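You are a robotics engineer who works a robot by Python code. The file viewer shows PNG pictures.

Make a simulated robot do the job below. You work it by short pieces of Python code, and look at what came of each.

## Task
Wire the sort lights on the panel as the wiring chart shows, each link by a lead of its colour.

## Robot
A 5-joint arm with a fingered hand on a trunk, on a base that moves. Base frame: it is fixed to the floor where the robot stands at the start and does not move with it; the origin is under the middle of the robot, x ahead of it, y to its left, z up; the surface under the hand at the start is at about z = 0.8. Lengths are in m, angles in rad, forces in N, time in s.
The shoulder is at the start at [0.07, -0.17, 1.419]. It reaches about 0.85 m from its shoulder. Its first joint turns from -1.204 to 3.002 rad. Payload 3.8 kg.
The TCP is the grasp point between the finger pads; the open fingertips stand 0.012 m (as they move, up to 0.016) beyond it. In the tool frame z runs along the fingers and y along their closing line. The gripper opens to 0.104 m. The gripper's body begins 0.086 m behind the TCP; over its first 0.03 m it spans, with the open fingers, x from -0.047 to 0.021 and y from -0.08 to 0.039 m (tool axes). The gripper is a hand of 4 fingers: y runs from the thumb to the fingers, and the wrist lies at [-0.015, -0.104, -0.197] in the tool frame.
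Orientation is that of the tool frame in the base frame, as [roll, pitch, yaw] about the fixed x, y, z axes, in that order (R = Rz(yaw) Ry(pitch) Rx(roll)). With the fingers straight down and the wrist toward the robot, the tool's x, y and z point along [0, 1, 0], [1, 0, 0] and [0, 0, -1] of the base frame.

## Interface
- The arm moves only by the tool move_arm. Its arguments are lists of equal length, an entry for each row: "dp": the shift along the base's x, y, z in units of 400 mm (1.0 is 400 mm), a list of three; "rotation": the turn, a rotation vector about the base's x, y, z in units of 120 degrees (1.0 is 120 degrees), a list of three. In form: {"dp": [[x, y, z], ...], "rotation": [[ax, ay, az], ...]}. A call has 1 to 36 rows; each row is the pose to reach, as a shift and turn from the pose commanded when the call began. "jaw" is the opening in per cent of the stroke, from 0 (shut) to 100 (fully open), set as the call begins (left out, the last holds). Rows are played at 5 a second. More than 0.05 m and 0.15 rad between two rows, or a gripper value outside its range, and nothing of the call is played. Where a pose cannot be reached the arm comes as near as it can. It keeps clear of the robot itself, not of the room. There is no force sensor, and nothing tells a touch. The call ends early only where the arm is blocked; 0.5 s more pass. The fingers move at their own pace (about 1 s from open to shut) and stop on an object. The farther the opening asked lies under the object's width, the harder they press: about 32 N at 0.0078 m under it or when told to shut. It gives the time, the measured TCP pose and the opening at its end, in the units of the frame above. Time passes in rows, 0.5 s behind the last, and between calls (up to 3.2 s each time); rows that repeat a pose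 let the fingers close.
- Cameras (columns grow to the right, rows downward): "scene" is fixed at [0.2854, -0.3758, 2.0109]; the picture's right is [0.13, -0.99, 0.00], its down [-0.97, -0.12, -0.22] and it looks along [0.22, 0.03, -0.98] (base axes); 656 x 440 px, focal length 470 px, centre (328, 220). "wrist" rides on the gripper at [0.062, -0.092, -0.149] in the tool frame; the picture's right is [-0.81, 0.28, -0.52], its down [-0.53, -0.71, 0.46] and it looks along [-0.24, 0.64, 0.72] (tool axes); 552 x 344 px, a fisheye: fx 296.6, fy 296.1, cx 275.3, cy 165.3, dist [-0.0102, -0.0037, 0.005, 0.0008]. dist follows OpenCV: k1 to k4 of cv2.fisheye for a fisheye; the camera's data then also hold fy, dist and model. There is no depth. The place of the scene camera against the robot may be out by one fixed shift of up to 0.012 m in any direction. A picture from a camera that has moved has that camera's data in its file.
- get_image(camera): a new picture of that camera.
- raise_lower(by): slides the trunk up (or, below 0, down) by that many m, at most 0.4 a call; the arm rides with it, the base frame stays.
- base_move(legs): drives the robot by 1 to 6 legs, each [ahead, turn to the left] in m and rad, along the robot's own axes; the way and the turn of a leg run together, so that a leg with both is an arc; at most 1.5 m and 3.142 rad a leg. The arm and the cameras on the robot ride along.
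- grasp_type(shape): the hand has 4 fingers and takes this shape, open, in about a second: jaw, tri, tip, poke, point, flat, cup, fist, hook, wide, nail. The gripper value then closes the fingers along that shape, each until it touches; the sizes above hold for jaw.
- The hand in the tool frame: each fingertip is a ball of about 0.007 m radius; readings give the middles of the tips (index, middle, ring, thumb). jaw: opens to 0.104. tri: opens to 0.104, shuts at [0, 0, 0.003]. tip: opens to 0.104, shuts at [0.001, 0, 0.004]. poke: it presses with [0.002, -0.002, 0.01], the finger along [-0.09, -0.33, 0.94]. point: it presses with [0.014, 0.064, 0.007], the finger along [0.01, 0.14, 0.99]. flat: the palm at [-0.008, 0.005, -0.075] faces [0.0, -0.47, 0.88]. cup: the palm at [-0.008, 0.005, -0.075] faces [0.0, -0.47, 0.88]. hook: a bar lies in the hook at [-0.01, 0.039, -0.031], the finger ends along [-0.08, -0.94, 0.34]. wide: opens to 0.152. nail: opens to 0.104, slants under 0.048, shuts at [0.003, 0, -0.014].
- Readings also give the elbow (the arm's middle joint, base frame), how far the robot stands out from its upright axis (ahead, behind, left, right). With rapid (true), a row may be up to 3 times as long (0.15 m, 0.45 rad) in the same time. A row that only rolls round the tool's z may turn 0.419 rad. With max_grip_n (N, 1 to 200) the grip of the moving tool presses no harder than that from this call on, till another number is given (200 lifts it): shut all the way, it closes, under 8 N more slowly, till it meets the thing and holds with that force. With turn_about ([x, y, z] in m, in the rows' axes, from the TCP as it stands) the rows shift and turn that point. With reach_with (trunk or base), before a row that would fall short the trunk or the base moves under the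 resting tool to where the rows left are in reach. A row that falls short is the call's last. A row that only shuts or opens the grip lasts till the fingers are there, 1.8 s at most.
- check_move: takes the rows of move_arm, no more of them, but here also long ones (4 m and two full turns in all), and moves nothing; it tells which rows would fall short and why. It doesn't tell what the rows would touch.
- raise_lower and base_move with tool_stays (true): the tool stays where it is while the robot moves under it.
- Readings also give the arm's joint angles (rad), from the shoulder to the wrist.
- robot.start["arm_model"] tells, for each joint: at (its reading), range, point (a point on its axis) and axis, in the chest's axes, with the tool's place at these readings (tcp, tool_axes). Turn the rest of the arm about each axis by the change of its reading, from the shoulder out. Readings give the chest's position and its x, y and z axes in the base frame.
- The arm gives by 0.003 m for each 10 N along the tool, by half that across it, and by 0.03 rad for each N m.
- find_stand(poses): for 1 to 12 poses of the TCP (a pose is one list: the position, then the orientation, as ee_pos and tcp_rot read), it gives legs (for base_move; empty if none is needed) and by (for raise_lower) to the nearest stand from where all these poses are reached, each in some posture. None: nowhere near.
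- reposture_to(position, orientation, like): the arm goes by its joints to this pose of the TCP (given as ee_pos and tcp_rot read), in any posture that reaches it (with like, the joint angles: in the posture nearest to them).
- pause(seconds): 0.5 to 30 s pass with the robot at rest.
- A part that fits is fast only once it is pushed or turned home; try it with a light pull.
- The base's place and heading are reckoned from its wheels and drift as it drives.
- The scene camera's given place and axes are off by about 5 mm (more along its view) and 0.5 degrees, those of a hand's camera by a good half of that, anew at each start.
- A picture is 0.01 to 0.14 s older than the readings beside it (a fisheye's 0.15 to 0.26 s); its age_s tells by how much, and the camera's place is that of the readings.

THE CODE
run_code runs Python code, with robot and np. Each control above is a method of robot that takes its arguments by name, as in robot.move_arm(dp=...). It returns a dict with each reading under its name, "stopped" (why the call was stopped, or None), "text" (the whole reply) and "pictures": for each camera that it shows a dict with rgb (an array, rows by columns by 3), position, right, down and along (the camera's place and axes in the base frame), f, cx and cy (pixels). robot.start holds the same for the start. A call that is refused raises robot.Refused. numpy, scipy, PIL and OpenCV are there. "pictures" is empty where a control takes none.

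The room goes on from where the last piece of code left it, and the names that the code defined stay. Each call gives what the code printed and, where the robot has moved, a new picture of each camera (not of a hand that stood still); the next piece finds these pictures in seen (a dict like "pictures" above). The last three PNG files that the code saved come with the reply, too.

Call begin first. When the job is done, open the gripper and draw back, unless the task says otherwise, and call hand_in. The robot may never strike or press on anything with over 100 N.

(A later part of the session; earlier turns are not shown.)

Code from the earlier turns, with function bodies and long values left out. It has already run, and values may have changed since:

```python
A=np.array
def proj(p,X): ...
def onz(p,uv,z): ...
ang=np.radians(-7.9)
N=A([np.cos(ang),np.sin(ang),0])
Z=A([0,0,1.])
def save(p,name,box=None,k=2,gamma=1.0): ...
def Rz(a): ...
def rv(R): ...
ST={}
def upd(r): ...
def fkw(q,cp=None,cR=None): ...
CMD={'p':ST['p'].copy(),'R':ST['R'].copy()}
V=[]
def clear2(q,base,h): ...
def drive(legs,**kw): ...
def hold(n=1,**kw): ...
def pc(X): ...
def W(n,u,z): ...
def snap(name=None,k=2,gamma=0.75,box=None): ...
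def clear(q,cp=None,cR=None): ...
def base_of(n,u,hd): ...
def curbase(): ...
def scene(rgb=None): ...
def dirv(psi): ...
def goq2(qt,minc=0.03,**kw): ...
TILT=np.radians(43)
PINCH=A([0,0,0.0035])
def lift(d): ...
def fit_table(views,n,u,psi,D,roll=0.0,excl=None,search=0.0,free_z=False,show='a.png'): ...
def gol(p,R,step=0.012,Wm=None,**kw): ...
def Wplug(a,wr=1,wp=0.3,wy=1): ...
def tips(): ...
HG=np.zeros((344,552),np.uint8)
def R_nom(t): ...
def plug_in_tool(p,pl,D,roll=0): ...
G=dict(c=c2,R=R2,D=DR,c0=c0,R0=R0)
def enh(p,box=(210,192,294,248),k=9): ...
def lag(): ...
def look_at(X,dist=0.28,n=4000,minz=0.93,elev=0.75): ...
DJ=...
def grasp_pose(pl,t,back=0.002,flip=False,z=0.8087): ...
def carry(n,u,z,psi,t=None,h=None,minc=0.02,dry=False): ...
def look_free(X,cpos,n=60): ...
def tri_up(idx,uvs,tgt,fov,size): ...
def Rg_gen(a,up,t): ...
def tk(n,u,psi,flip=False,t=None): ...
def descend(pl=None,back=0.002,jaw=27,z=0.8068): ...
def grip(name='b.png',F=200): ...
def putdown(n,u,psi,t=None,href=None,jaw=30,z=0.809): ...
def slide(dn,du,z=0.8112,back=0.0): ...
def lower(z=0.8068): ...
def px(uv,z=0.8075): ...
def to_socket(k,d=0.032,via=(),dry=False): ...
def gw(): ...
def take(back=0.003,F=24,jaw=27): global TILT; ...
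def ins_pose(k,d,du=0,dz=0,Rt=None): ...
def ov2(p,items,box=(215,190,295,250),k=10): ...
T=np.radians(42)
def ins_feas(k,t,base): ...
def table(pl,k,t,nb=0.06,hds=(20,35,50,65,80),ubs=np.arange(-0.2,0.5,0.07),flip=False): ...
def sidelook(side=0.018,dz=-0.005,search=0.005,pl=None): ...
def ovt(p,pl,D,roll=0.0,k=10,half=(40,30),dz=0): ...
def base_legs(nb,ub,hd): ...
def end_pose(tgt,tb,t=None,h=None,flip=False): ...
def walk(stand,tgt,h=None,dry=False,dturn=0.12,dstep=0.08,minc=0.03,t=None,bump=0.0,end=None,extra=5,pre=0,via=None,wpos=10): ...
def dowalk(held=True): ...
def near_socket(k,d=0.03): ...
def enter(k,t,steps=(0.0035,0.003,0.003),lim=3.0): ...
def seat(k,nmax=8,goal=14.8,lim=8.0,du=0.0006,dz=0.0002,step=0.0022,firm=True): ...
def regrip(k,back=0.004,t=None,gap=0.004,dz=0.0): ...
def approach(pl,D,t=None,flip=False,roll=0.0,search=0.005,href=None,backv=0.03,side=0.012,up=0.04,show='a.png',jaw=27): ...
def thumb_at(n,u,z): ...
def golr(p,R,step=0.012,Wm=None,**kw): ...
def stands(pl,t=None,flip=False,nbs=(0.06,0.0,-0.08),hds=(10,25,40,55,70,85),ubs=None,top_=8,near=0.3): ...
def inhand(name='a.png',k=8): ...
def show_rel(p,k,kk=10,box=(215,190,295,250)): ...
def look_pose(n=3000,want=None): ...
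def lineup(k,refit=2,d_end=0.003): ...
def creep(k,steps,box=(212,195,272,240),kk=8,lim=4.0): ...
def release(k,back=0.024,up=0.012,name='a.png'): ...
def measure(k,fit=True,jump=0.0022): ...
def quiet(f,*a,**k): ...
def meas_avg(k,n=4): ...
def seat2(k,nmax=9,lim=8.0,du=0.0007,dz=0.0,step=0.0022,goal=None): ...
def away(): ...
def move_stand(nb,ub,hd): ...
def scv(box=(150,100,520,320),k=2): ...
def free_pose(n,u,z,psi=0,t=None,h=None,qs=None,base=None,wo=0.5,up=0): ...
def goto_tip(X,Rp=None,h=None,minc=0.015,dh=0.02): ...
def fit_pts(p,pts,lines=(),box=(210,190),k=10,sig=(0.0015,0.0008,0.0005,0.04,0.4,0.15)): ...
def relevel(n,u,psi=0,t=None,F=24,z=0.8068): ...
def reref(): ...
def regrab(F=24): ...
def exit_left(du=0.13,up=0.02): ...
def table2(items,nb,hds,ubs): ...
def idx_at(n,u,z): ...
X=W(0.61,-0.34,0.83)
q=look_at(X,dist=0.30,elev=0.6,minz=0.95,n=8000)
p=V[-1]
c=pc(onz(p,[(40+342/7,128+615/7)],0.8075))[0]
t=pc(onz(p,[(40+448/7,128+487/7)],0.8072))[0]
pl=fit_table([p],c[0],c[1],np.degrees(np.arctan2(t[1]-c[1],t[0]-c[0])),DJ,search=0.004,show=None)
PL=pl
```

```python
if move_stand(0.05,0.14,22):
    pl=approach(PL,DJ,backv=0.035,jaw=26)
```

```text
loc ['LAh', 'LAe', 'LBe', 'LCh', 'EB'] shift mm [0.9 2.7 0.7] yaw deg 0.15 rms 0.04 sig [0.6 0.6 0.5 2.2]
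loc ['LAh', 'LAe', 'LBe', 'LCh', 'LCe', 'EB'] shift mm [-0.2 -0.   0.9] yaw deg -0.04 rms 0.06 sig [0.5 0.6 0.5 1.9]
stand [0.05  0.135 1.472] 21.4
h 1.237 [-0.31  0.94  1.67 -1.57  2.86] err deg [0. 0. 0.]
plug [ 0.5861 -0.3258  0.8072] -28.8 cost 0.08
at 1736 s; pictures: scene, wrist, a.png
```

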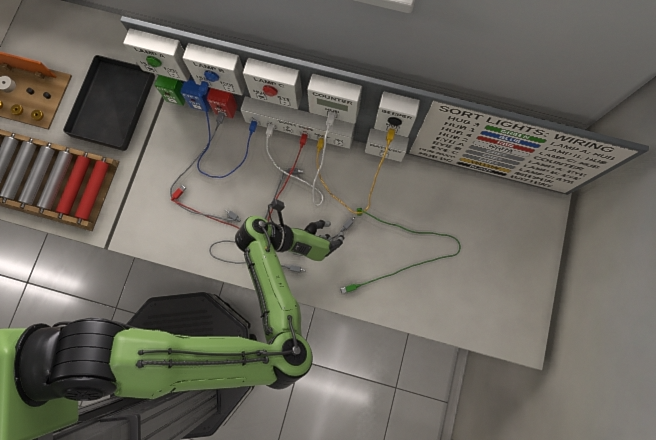

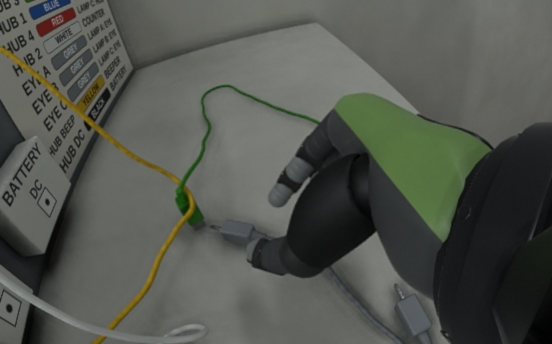

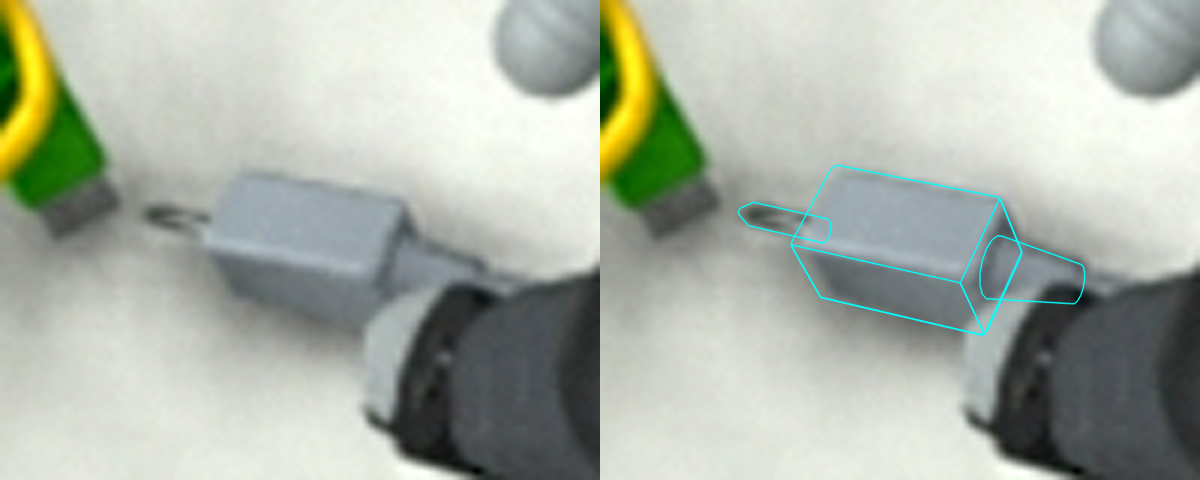

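```python
p=V[-1]
pl0=fit_table([p],pl[0]-0.001,pl[1],pl[2],DJ,roll=0,show=None)
pl1=fit_table([p],pl[0]-0.001,pl[1],pl[2],DJ,roll=np.pi/2,show=None)
save(np.vstack([ovt(p,pl0,DJ,0,k=10,half=(35,22)),ovt(p,pl1,DJ,np.pi/2,k=10,half=(35,22))]),'a.png',k=1)
```

```text
plug [ 0.586  -0.3258  0.8072] -28.8 cost 0.08
plug [ 0.5858 -0.3245  0.8078] -29.6 cost 0.09
at 1736 s; pictures: a.png
```

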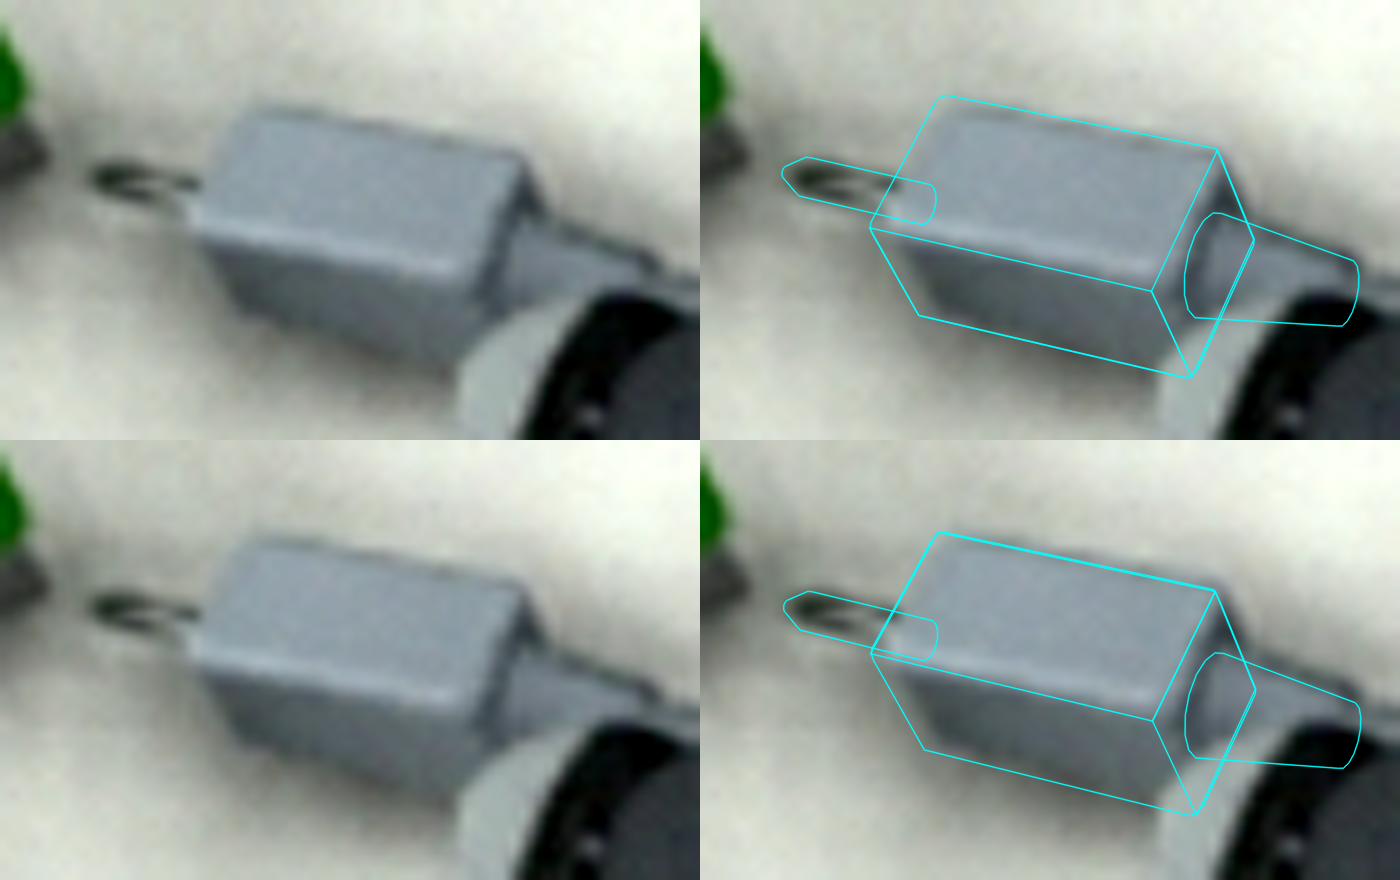

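```python
G['pl']=(pl0[0]-0.0007,pl0[1]+0.0006,-28.5)
ok=take(back=0.003,F=24,jaw=25); print(ok)
if ok: inhand()
```

```text
down: off mm [-2.1  1.5  2. ] deg [0.  0.5 0. ] tips z [0.8088 0.8092]
grip 0.0055 0.0069 [0.0016, 0.0093, 0.0038] [0.0013, -0.0132, 0.0022]
plug [ 0.5886 -0.3241  0.8072] -25.7 cost 0.15
 table: centre [ 6.   0.6 -2.1] [-0.4 -0.4  2.7]
 lifted 0.008
True
in hand: centre [ 6.1  0.4 -2.2] roll,pitch,yaw [-0.3  3.2  2.5] tip [33.5  1.6 -3.8] cost 0.2
at 1744 s; pictures: scene, wrist, b.png, a.png
```

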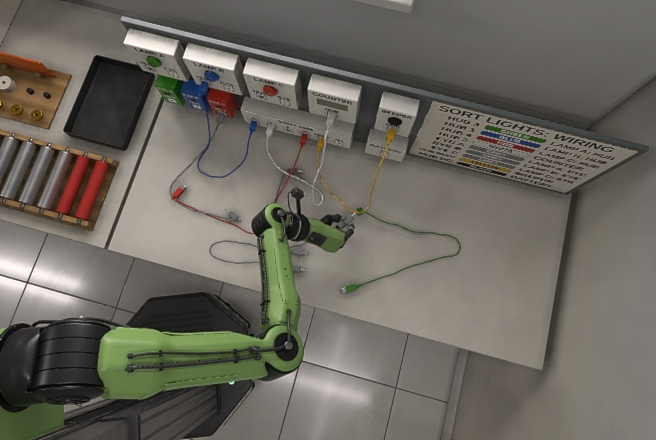

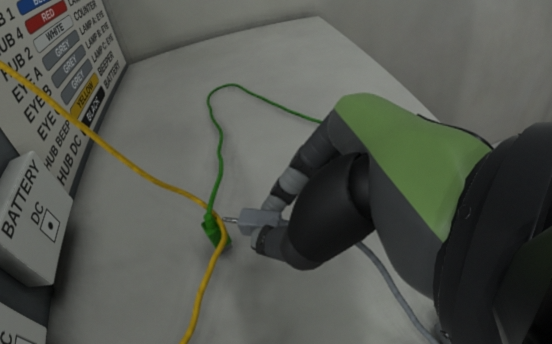

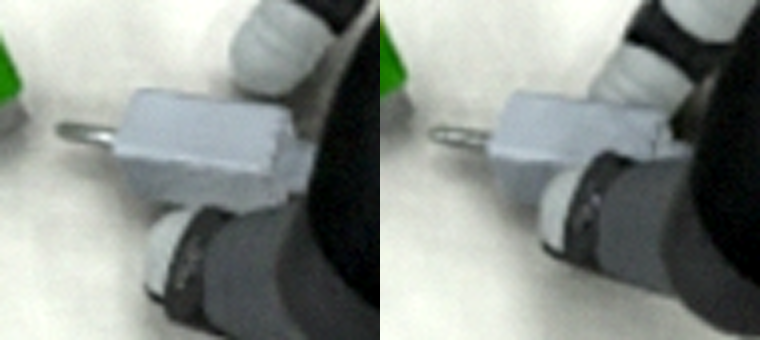

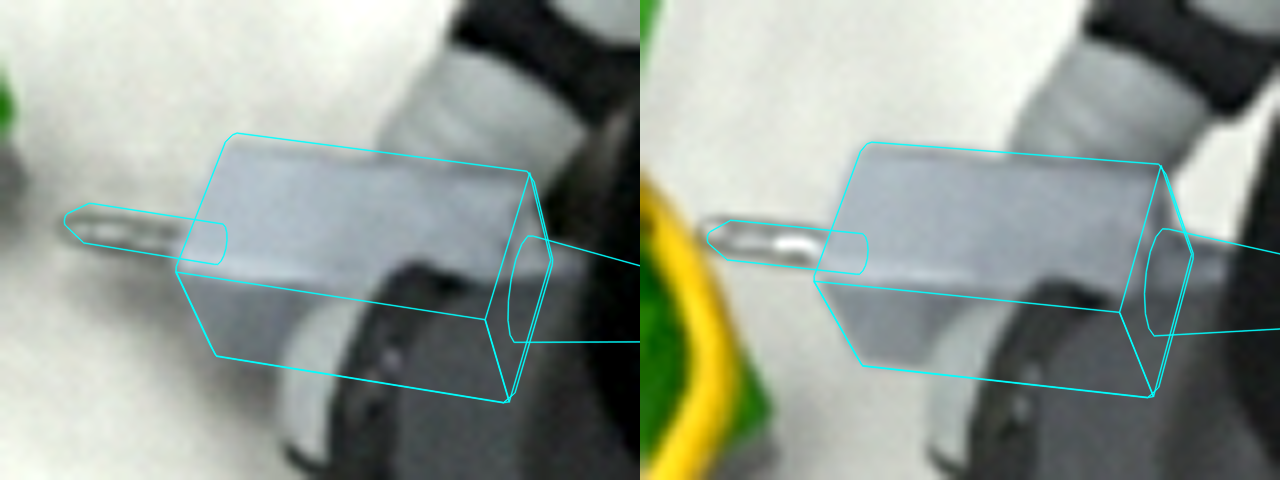

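```python
lift(-0.04); print(np.round(tips()[[0,3],2],4))
lower(0.8088); hold(3,jaw=20)
a=dirv(np.radians(-28)); gol(CMD['p']+0.003*a-0.0015*Z,CMD['R'],Wm=np.eye(3)); hold(1); print(np.round(tips()[[0,3],2],4))
p=snap(); pl=fit_table([p],*G['pl'],DJ,roll=np.pi/2,excl=HG,show=None); save(ovt(p,pl,DJ,np.pi/2,k=8,half=(40,30)),'a.png',k=1)
c0,R0=plug_in_tool(p,pl,DJ,np.pi/2); Rn=R_nom(TILT); print(np.round(Rn.T@(c0-PINCH)*1e3,1))
```

```text
[0.8172 0.8184]
tips z [0.8098 0.8112]
[0.8084 0.81  ]
plug [ 0.5885 -0.3248  0.8078] -20.3 cost 0.13
[ 4.   0.  -1.4]
at 1749 s; pictures: scene, wrist, a.png
```

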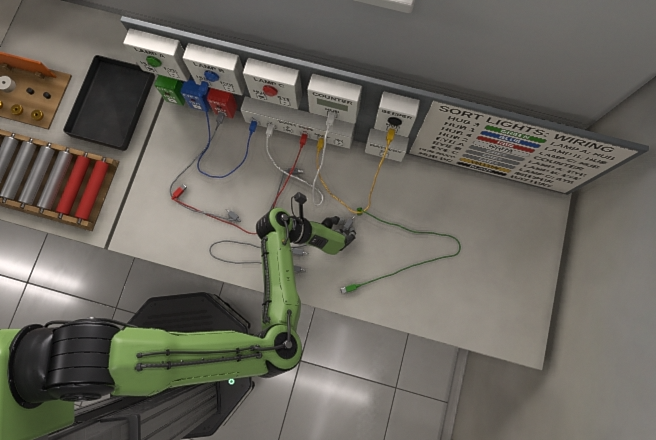

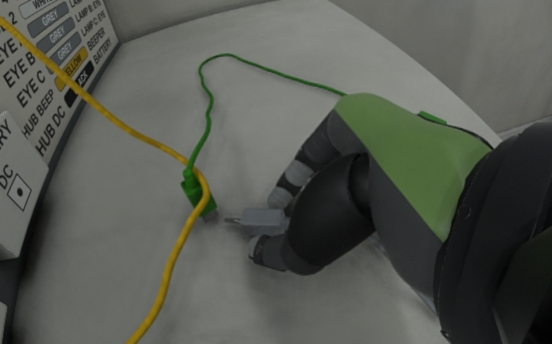

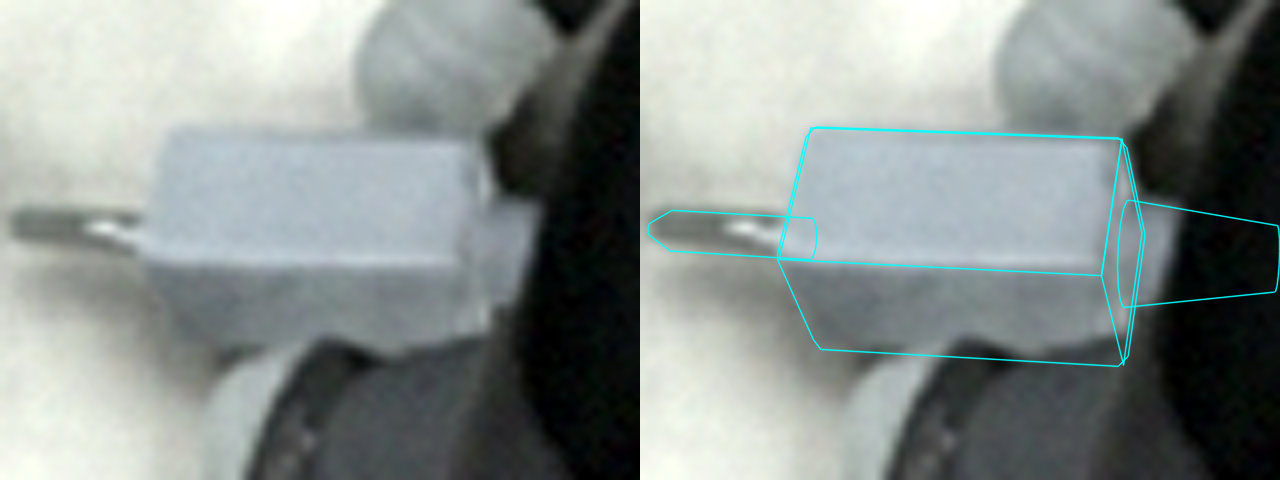

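```python
DJ2=dict(DJ); DJ2['w'],DJ2['h']=DJ['h'],DJ['w']; G.update(D=DJ2,roll=0.0,pl=(pl[0],pl[1],-19.0))
pg,Rg,a=grasp_pose(G['pl'],T,0.003,False,0.8066); Wm=Wplug(a,1,0.6,0.7)
hold(2,jaw=24); golr(pg+0.003*Z,Rg,step=0.003,Wm=Wm); e=ST['p']-CMD['p']; golr(pg-0.6*e,Rg,step=0.002,Wm=Wm); hold(1); print(np.round(tips()[[0,3],2],4),lag())
p=snap(); pl=fit_table([p],*G['pl'],DJ2,excl=HG,show=None); G['pl']=pl; save(ovt(p,pl,DJ2,k=8,half=(40,30)),'a.png',k=1)
c0,R0=plug_in_tool(p,pl,DJ2,0); Rn=R_nom(TILT); print(np.round(Rn.T@(c0-PINCH)*1e3,1),np.round(np.degrees(rv(Rn.T@R0)),1))
```

```text
[0.8082 0.811 ] [-0.8  3.5  1.5]
plug [ 0.5885 -0.3226  0.8078] -19.5 cost 0.12
[3.5 0.3 0. ] [-0.4 -0.8 -0.4]
at 1752 s; pictures: scene, wrist, a.png
```

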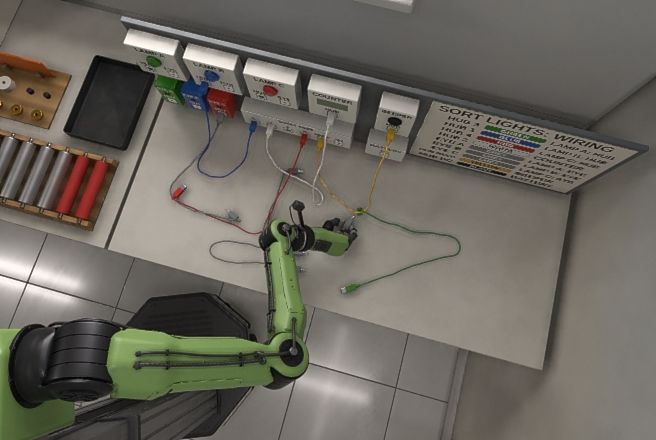

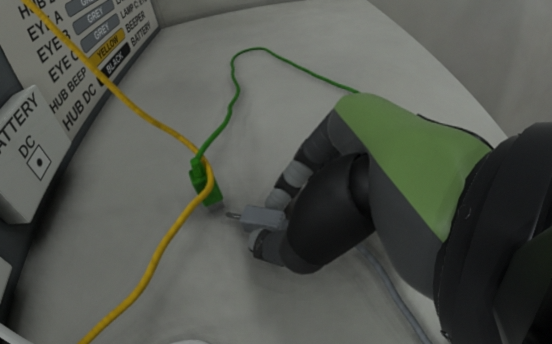

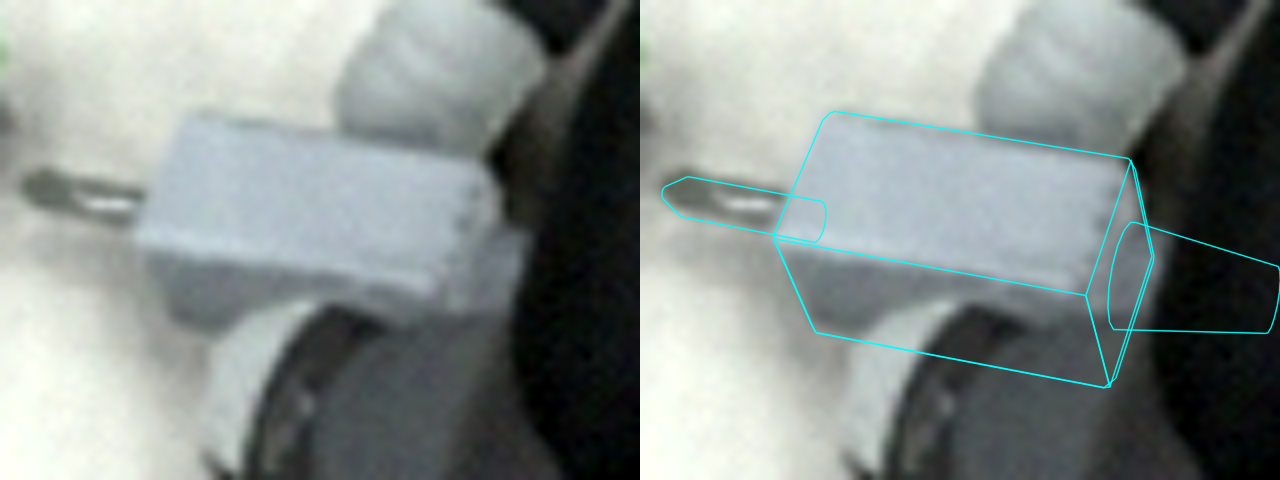

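```python
regrab(F=24); lift(0.05); print(gw()); inhand()
```

```text
grip 0.0187 0.0136 [0.0017, 0.0121, 0.0027] [0.0025, -0.011, 0.0022]
plug [ 0.5882 -0.3234  0.8078] -18.4 cost 0.14
 table: centre [ 3.7 -0.1  0.4] [-0.3 -0.7  0.8]
0.009
in hand: centre [3.9 0.  0.4] roll,pitch,yaw [-0.9  0.9  1.5] tip [31.3  0.7 -0.1] cost 0.3
at 1755 s; pictures: scene, wrist, a.png
```

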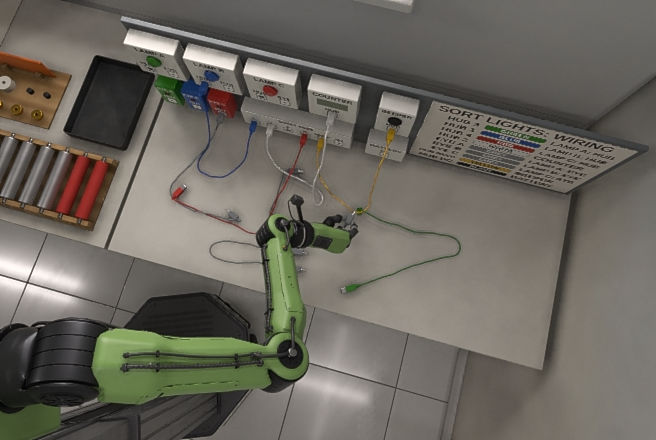

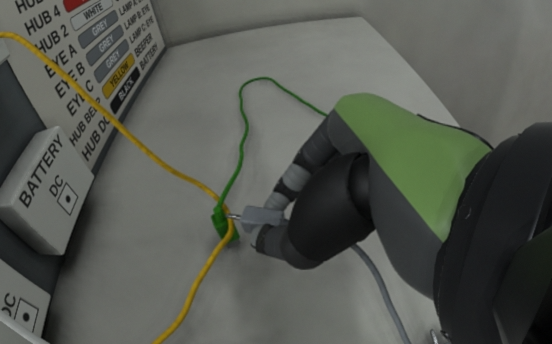

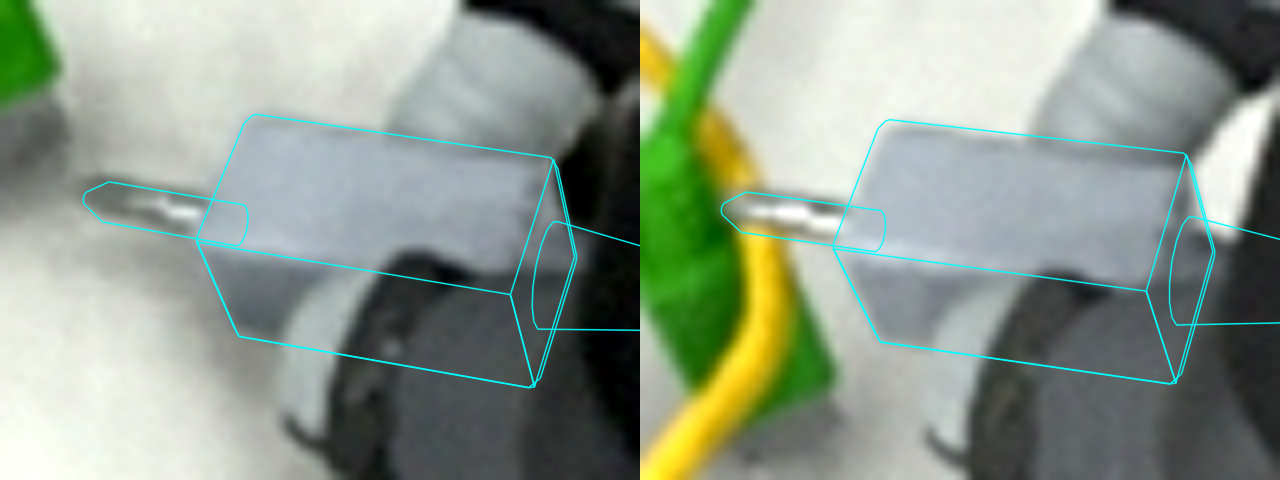

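```python
ims=[]
golr(CMD['p']-0.05*N+0.02*Z,CMD['R'],Wm=np.eye(3))
for tg in [(0.46,-0.42,0.95,-20,1.33),(0.40,-0.47,1.02,-25,1.40)]:
    if not carry(*tg[:4],h=tg[4]): break
    print(gw()); ims.append(scv(box=(160,110,480,320),k=2.4))
save(np.hstack(ims),'a.png',k=1)
```

```text
at [ 0.46  -0.417  0.953] h 1.33 deg off [-30.1   7.4 -11. ]
0.0097
at [ 0.396 -0.467  1.023] h 1.401 deg off [-39.8  10.7 -12.4]
0.0088
at 1767 s; pictures: scene, wrist, a.png
```

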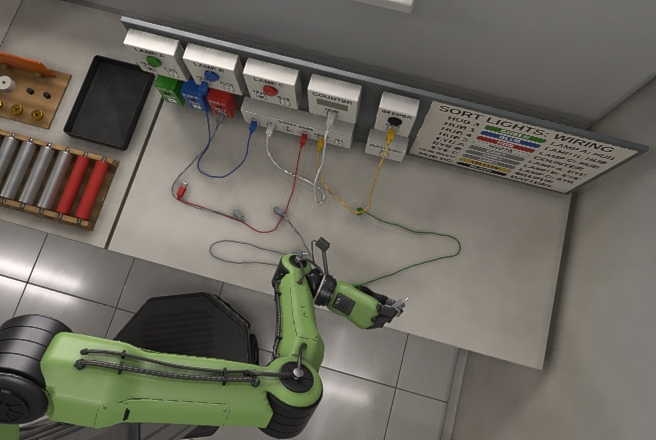

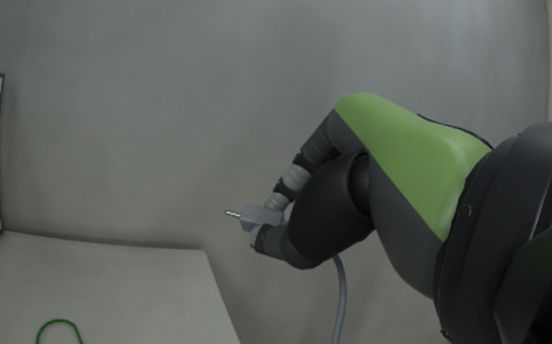

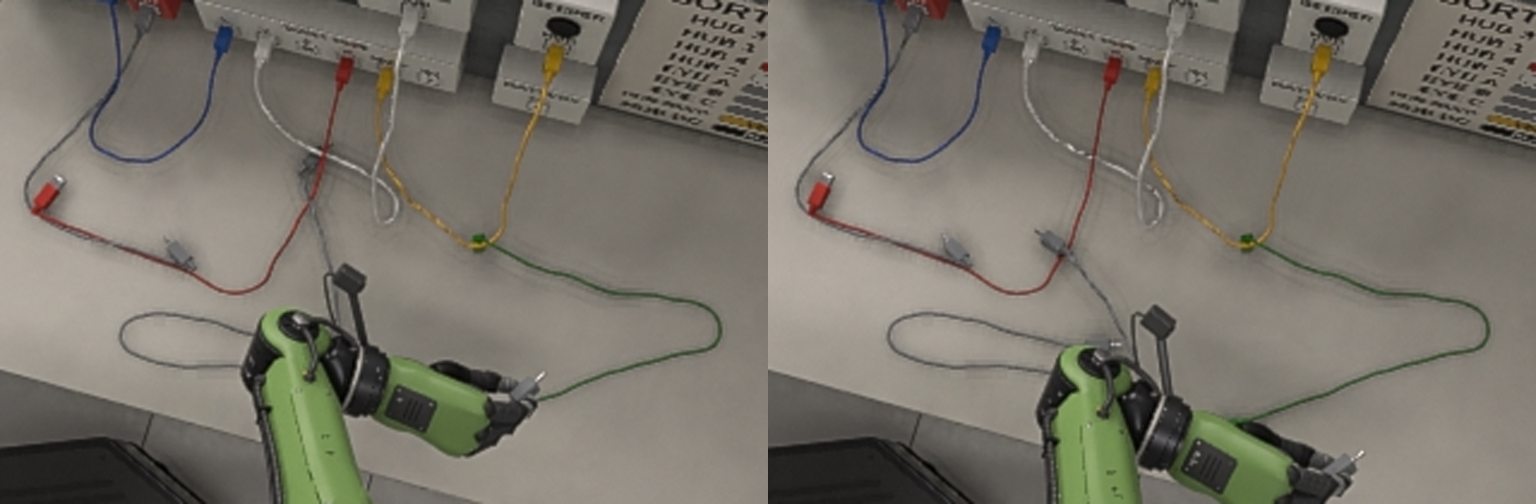

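```python
ims=[]
lift(0.08); ims.append(scv(box=(160,110,480,320),k=2.4))
h,q=free_pose(0.42,-0.42,1.19,psi=-20,up=10)
if goq2(q,minc=0.05): ims.append(scv(box=(160,110,480,320),k=2.4))
print(gw()); save(np.hstack(ims),'a.png',k=1)
```

```text
pose [-1.03  1.38  1.82 -1.89  2.88] [ 0.449 -0.439  1.146] psi -22 up -14 clear [0.28 0.29 0.37 0.55]
0.0088
at 1771 s; pictures: scene, wrist, a.png
```

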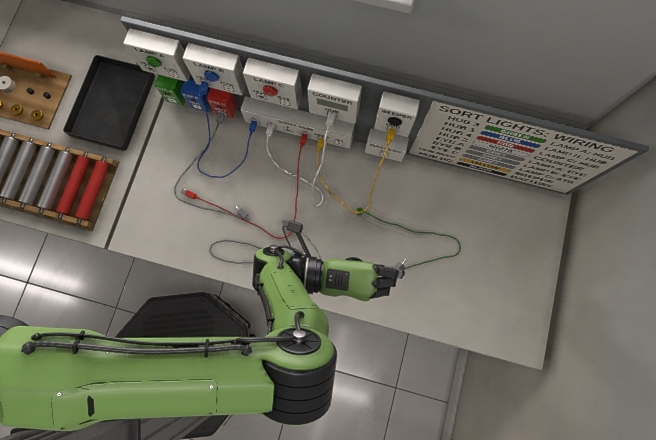

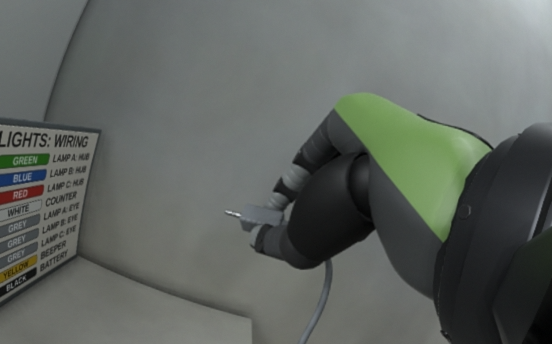

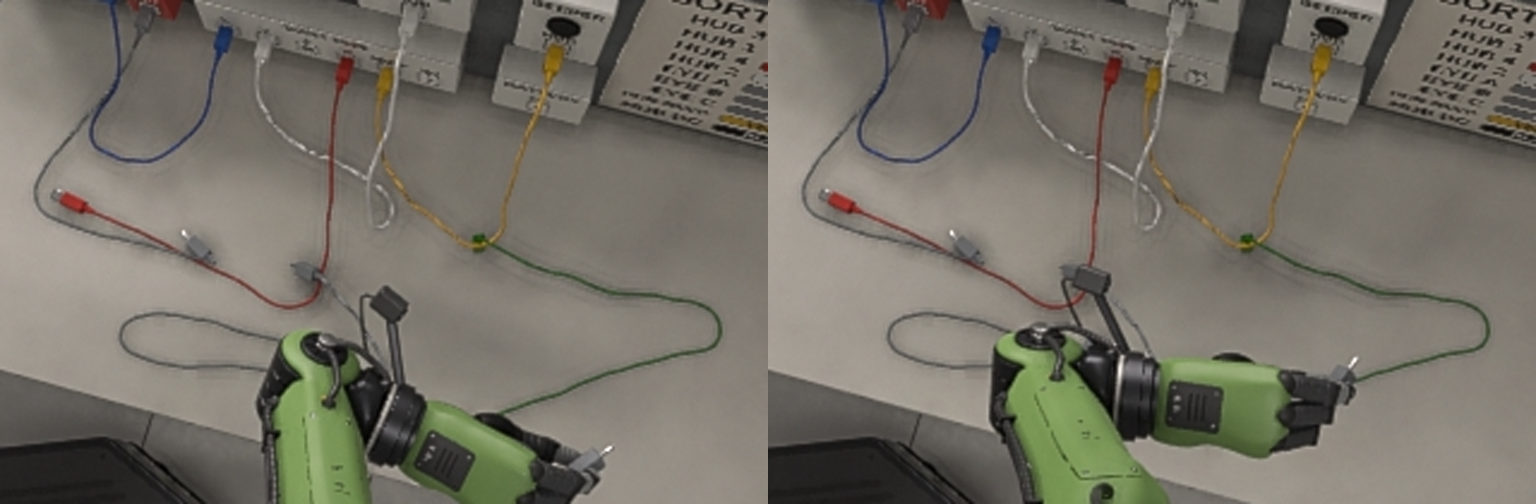

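```python
for tg in [(0.50,-0.33,1.22,0,10),(0.54,-0.24,1.29,10,15),(0.56,-0.17,1.34,20,20),(0.55,-0.14,1.38,25,25)]:
    h,q=free_pose(*tg[:4],up=tg[4],wo=0.3)
```

```text
pose [-0.97  1.56  2.06 -1.89  2.88] [ 0.533 -0.334  1.177] psi -5 up -13 clear [0.32 0.24 0.48 0.52]
pose [-0.66  1.56  2.29 -1.89  2.88] [ 0.593 -0.224  1.247] psi 6 up 0 clear [0.4  0.2  0.5  0.54]
pose [-0.45  1.55  2.39 -1.89  2.88] [ 0.619 -0.173  1.314] psi 11 up 11 clear [0.48 0.22 0.5  0.56]
pose [-0.33  1.55  2.39 -1.89  2.88] [ 0.635 -0.167  1.356] psi 10 up 18 clear [0.52 0.24 0.5  0.58]
at 1771 s; pictures: none, as the robot has not moved
```

```python
qs=ST['q']
for tg in [(0.48,-0.36,1.20,0,10),(0.51,-0.28,1.26,10,15),(0.53,-0.21,1.31,20,20),(0.53,-0.17,1.37,25,25)]:
    h,q=free_pose(*tg[:4],up=tg[4],wo=0.03,qs=qs); qs=q
print(np.round(pc(fkw(ST['q'])[2][0:5]),2))
for hd in (30,40,50):
    b=base_of(0.05,0.135,np.radians(hd)); print(hd); h,q=free_pose(0.53,-0.19,1.35,20,up=20,wo=0.2,base=b)
for ub in (0.25,0.35,0.42):
    b=base_of(0.05,ub,np.radians(40)); print('ub',ub); h,q=free_pose(0.53,-0.19,1.35,10,up=20,wo=0.2,base=b)
```

```text
pose [-1.03  1.52  1.99 -1.89  2.88] [ 0.506 -0.367  1.163] psi -9 up -16 clear [0.3  0.27 0.44 0.53]
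pose [-0.83  1.56  2.19 -1.89  2.88] [ 0.564 -0.273  1.203] psi 2 up -8 clear [0.35 0.22 0.49 0.52]
pose [-0.6   1.55  2.39 -1.89  2.88] [ 0.592 -0.184  1.264] psi 11 up 2 clear [0.42 0.21 0.5  0.54]
pose [-0.4   1.55  2.39 -1.89  2.88] [ 0.627 -0.17   1.332] psi 11 up 14 clear [0.5  0.23 0.5  0.57]
[[ 0.15  0.07  1.48]
 [ 0.18  0.    1.48]
 [ 0.26 -0.32  1.42]
 [ 0.39 -0.22  1.19]
 [ 0.4  -0.28  1.18]]
30
pose [-0.63  1.56  2.29 -1.89  2.88] [ 0.646 -0.135  1.258] psi 15 up 2 clear [0.42 0.16 0.54 0.51]
40
pose [-0.98  1.56  2.   -1.89  2.88] [ 0.666 -0.176  1.182] psi 11 up -12 clear [0.32 0.11 0.6  0.44]
50
pose [-1.03  1.38  1.59 -1.89  2.88] [ 0.699 -0.248  1.181] psi -2 up -8 clear [0.32 0.08 0.57 0.42]
ub 0.25
pose [-1.03  1.45  1.36 -1.89  2.88] [ 0.659 -0.286  1.253] psi -16 up 2 clear [0.34 0.12 0.55 0.45]
ub 0.35
pose [-1.03  1.37  1.04 -1.89  2.88] [ 0.602 -0.282  1.311] psi -28 up 12 clear [0.35 0.16 0.56 0.46]
ub 0.42
pose [-1.03  1.32  0.91 -1.89  2.88] [ 0.565 -0.246  1.335] psi -33 up 16 clear [0.35 0.18 0.6  0.44]
at 1771 s; pictures: none, as the robot has not moved
```

```python
ims=[]; bx=(160,110,480,320)
def stat(): print('tool',np.round(pc(ST['p'])[0],3),'base',np.round(pc(ST['cp'])[0],3),round(np.degrees(curbase()[2]-ang),1),'gw',gw())
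goq2(A([-0.97,1.55,2.06,-1.88,2.87]),minc=0.05); stat()
goq2(A([-0.66,1.55,2.29,-1.88,2.87]),minc=0.05); stat(); drive([[-0.06,0]]); stat(); ims.append(scv(box=bx,k=2.4))
goq2(A([-0.48,1.55,2.38,-1.88,2.87]),minc=0.05); stat(); ims.append(scv(box=bx,k=2.4))
save(np.hstack(ims),'a.png',k=1)
```

```text
tool [ 0.531 -0.329  1.175] base [0.051 0.136 1.482] 21.4 gw 0.009
tool [ 0.592 -0.22   1.245] base [0.049 0.136 1.483] 21.4 gw 0.0083
tool [ 0.535 -0.243  1.243] base [-0.004  0.115  1.483] 21.3 gw 0.0083
tool [ 0.561 -0.2    1.303] base [-0.005  0.115  1.483] 21.3 gw 0.0089
at 1778 s; pictures: scene, wrist, a.png
```

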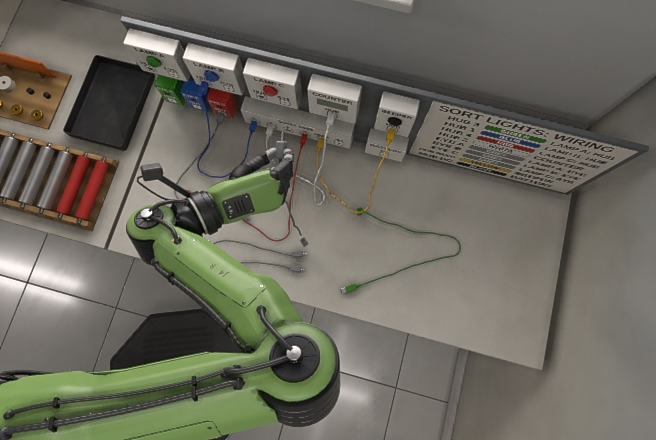

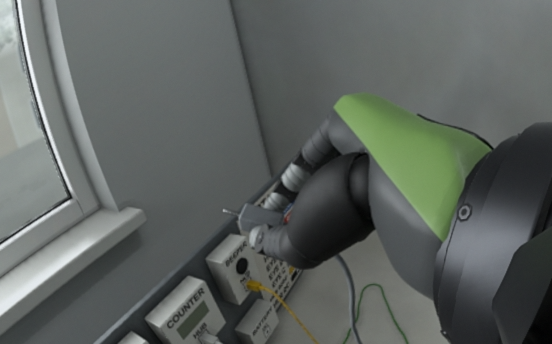

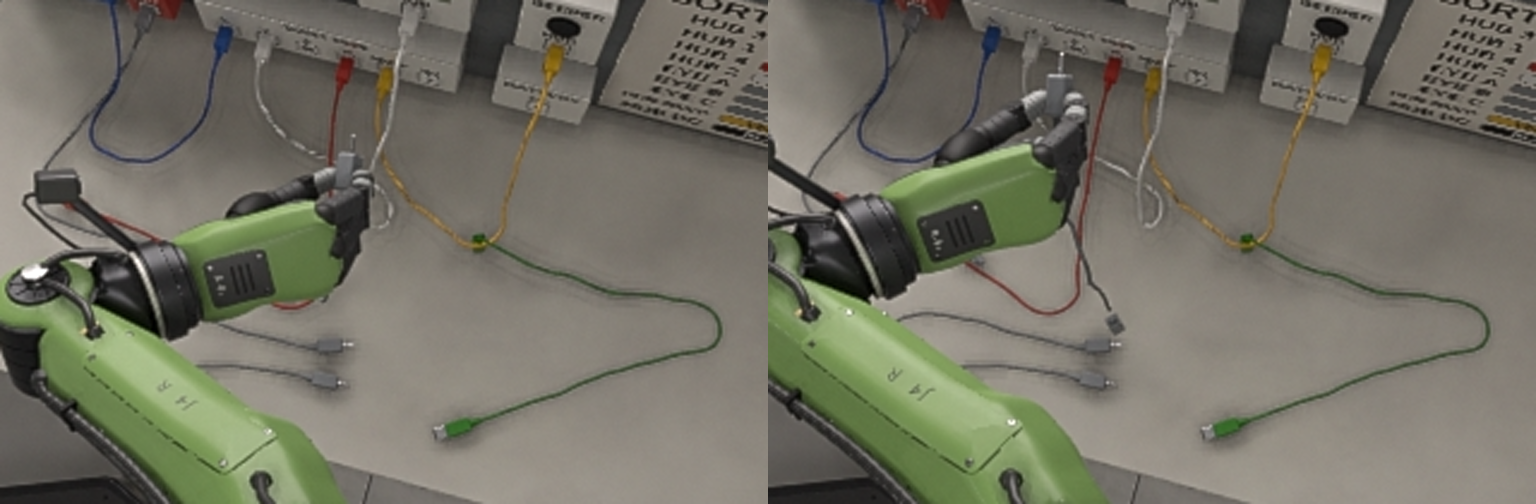

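```python
drive([[-0.03,0]]); goq2(A([-0.27,1.55,2.38,-1.88,2.87]),minc=0.05); stat()
def sim_steps(steps,q=None,b=None,h=None):
    q=ST['q'] if q is None else q; b=A(curbase()) if b is None else b; h=ST['cp'][2] if h is None else h
    for s_,a in steps:
        b=b+A([s_*np.cos(b[2]+a/2),s_*np.sin(b[2]+a/2),a]); p_=fkw(q,A([b[0],b[1],h]),Rz(b[2]))[0]
        print([s_,a],'base',np.round(pc(A([b[0],b[1],0]))[0,:2],3),round(np.degrees(b[2]-ang),1),'tool',np.round(pc(p_)[0],3),np.round(clear2(q,b,h),2))
    return b
steps=[[-0.06,0.06],[-0.05,0.09],[-0.05,0.1],[-0.04,0.1],[-0.03,0.1],[-0.02,0.1],[-0.01,0.1],[0,0.1]]
b=sim_steps(steps); print(ST['r']['stands out'])
save(scv(box=bx,k=3),'a.png',k=1)
```

```text
tool [ 0.558 -0.201  1.379] base [-0.034  0.103  1.484] 21.4 gw 0.0099
[-0.06, 0.06] base [-0.089  0.08 ] 24.8 tool [ 0.52  -0.188  1.379] [0.55 0.34 0.46 0.62]
[-0.05, 0.09] base [-0.134  0.057] 29.9 tool [ 0.497 -0.155  1.379] [0.55 0.36 0.46 0.61]
[-0.05, 0.1] base [-0.176  0.03 ] 35.7 tool [ 0.473 -0.118  1.379] [0.55 0.38 0.47 0.6 ]
[-0.04, 0.1] base [-0.207  0.005] 41.4 tool [ 0.454 -0.078  1.379] [0.55 0.39 0.49 0.58]
[-0.03, 0.1] base [-0.228 -0.016] 47.1 tool [ 0.437 -0.032  1.379] [0.55 0.4  0.51 0.56]
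[-0.02, 0.1] base [-0.241 -0.032] 52.9 tool [0.423 0.019 1.379] [0.55 0.41 0.54 0.54]
[-0.01, 0.1] base [-0.247 -0.04 ] 58.6 tool [0.409 0.077 1.379] [0.55 0.42 0.58 0.52]
[0, 0.1] base [-0.247 -0.04 ] 64.3 tool [0.394 0.141 1.379] [0.55 0.42 0.63 0.51]
[0.462, 0.272, 0.309, 0.578]
at 1784 s; pictures: scene, wrist, a.png
```

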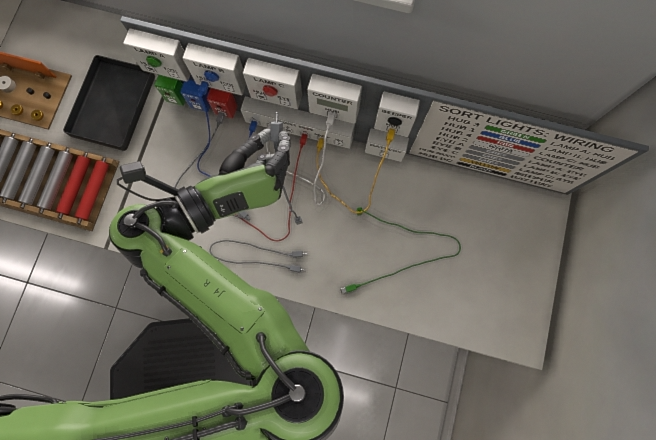

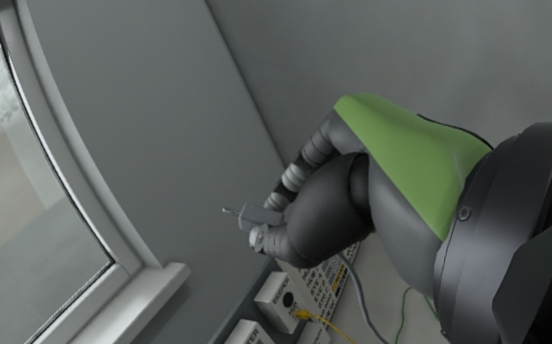

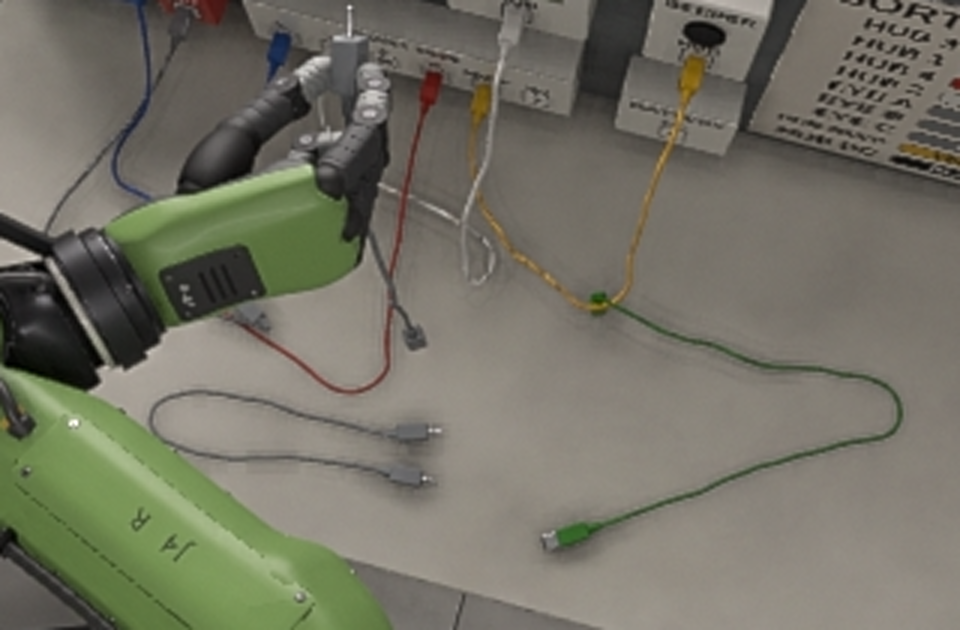

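```python
steps=[[-0.05,0.06],[-0.04,0.09],[-0.04,0.1],[-0.03,0.1],[-0.015,0.1],[0,0.1],[0,0.1],[0.0,0.08]]
b=sim_steps(steps)
for s_ in steps:
    if drive([[float(s_[0]),float(s_[1])]])['stopped']: break
stat(); save(scv(box=(80,90,400,320),k=3),'a.png',k=1)
```

```text
[-0.05, 0.06] base [-0.08   0.084] 24.8 tool [ 0.529 -0.184  1.379] [0.55 0.33 0.46 0.61]
[-0.04, 0.09] base [-0.116  0.065] 29.9 tool [ 0.515 -0.147  1.379] [0.55 0.35 0.47 0.6 ]
[-0.04, 0.1] base [-0.149  0.044] 35.7 tool [ 0.5   -0.105  1.379] [0.55 0.36 0.49 0.6 ]
[-0.03, 0.1] base [-0.173  0.025] 41.4 tool [ 0.488 -0.058  1.379] [0.55 0.37 0.51 0.57]
[-0.015, 0.1] base [-0.183  0.014] 47.1 tool [ 0.482 -0.002  1.379] [0.55 0.37 0.54 0.55]
[0, 0.1] base [-0.183  0.014] 52.9 tool [0.48  0.065 1.379] [0.55 0.37 0.58 0.52]
[0, 0.1] base [-0.183  0.014] 58.6 tool [0.472 0.131 1.379] [0.55 0.37 0.63 0.51]
[0.0, 0.08] base [-0.183  0.014] 63.2 tool [0.461 0.183 1.379] [0.55 0.37 0.67 0.5 ]
tool [0.463 0.184 1.379] base [-0.182  0.019  1.482] 62.9 gw 0.0089
at 1799 s; pictures: scene, wrist, a.png
```

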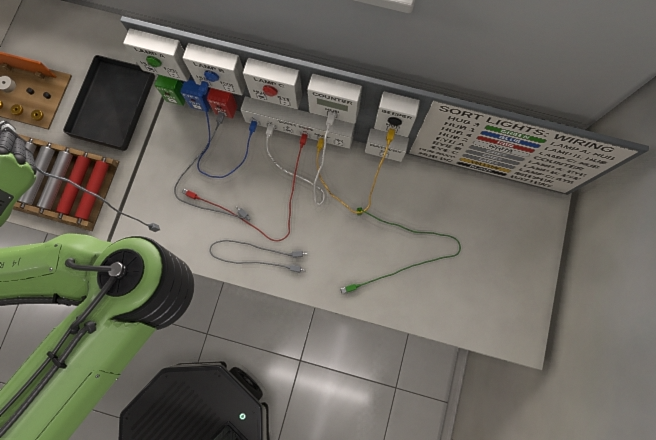

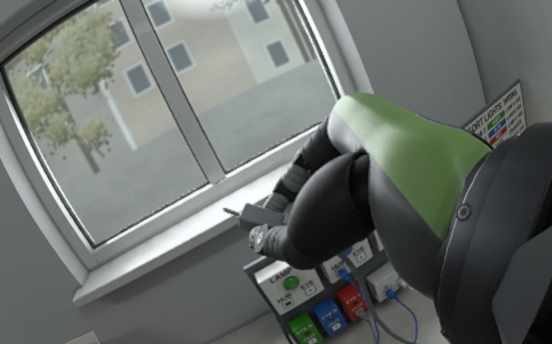

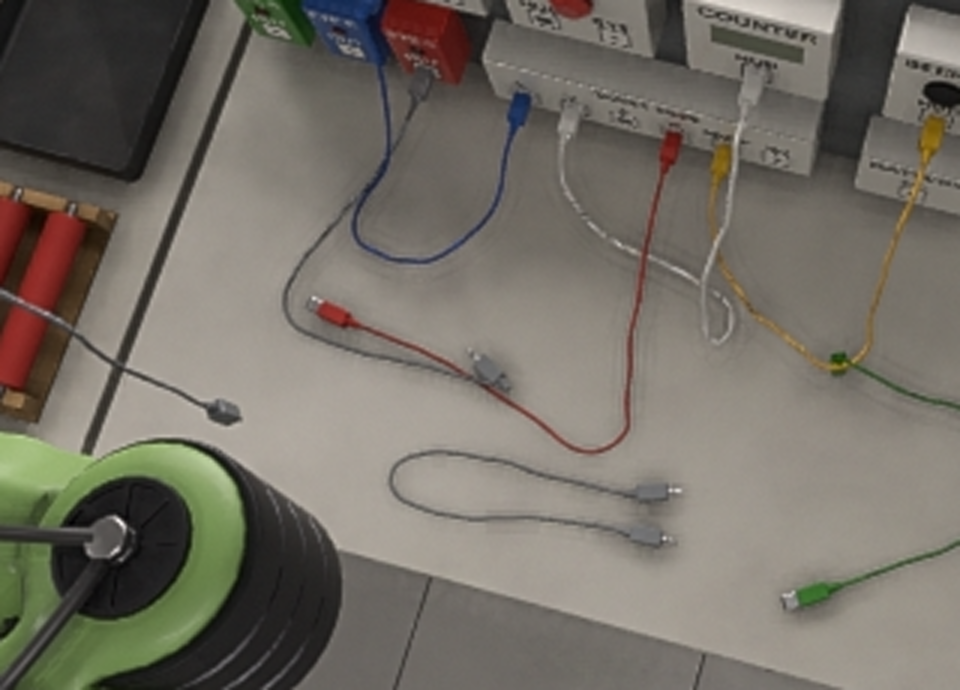

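```python
drive([[0.035,0.0]]); stat(); ims=[]; bx=(100,150,260,290)
upd(robot.pause(seconds=1.5)); ims.append(scv(box=bx,k=3))
for d in (-0.04,-0.03):
    lift(d); upd(robot.pause(seconds=0.5)); ims.append(scv(box=bx,k=3))
stat(); save(np.hstack(ims),'a.png',k=1)
```

```text
tool [0.48  0.212 1.379] base [-0.164  0.047  1.483] 62.9 gw 0.0089
tool [0.479 0.213 1.308] base [-0.166  0.047  1.414] 62.9 gw 0.0089
at 1809 s; pictures: scene, wrist, a.png
```

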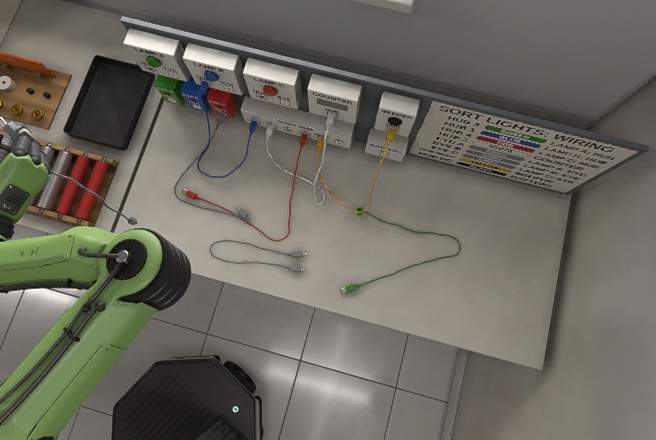

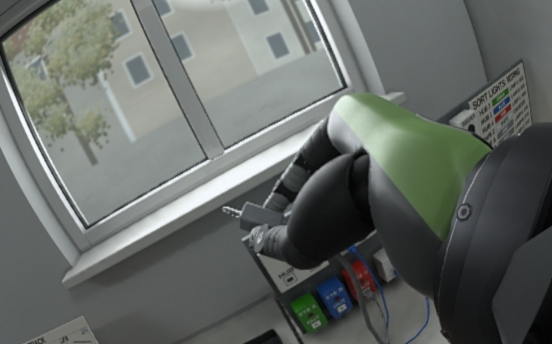

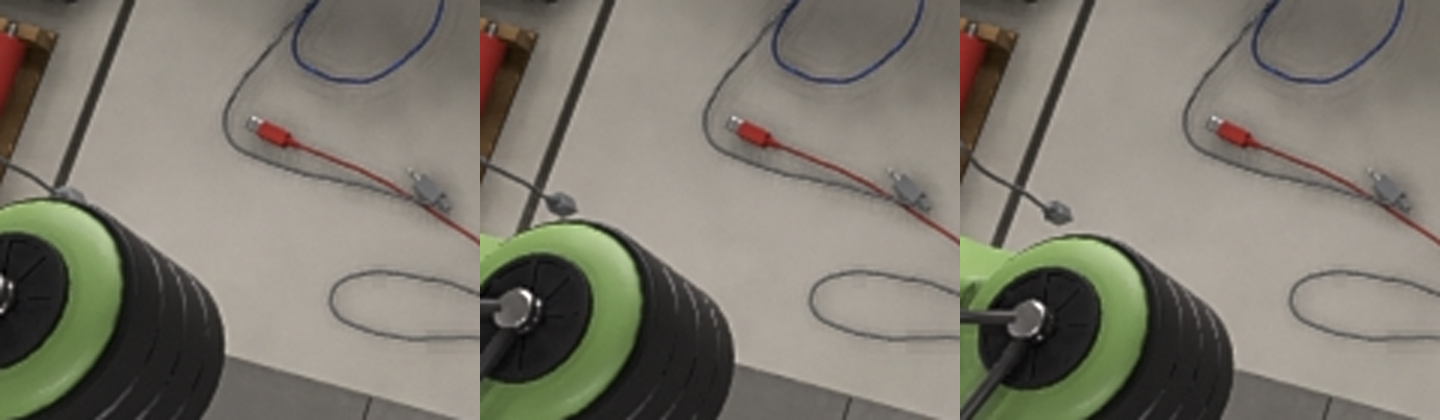

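```python
s=scene(); print([np.round(pc(onz(s,[(132.7,220.7)],z_))[0],3) for z_ in (0.83,0.85,0.87)])
ims=[]
for d in (-0.015,-0.012):
    lift(d); upd(robot.pause(seconds=0.5)); ims.append(scv(box=(105,190,185,260),k=6))
stat(); save(np.hstack(ims),'a.png',k=1)
```

```text
[array([0.448, 0.211, 0.83 ]), array([0.445, 0.201, 0.85 ]), array([0.443, 0.192, 0.87 ])]
tool [0.479 0.212 1.282] base [-0.165  0.049  1.387] 62.9 gw 0.0089
at 1811 s; pictures: scene, wrist, a.png
```

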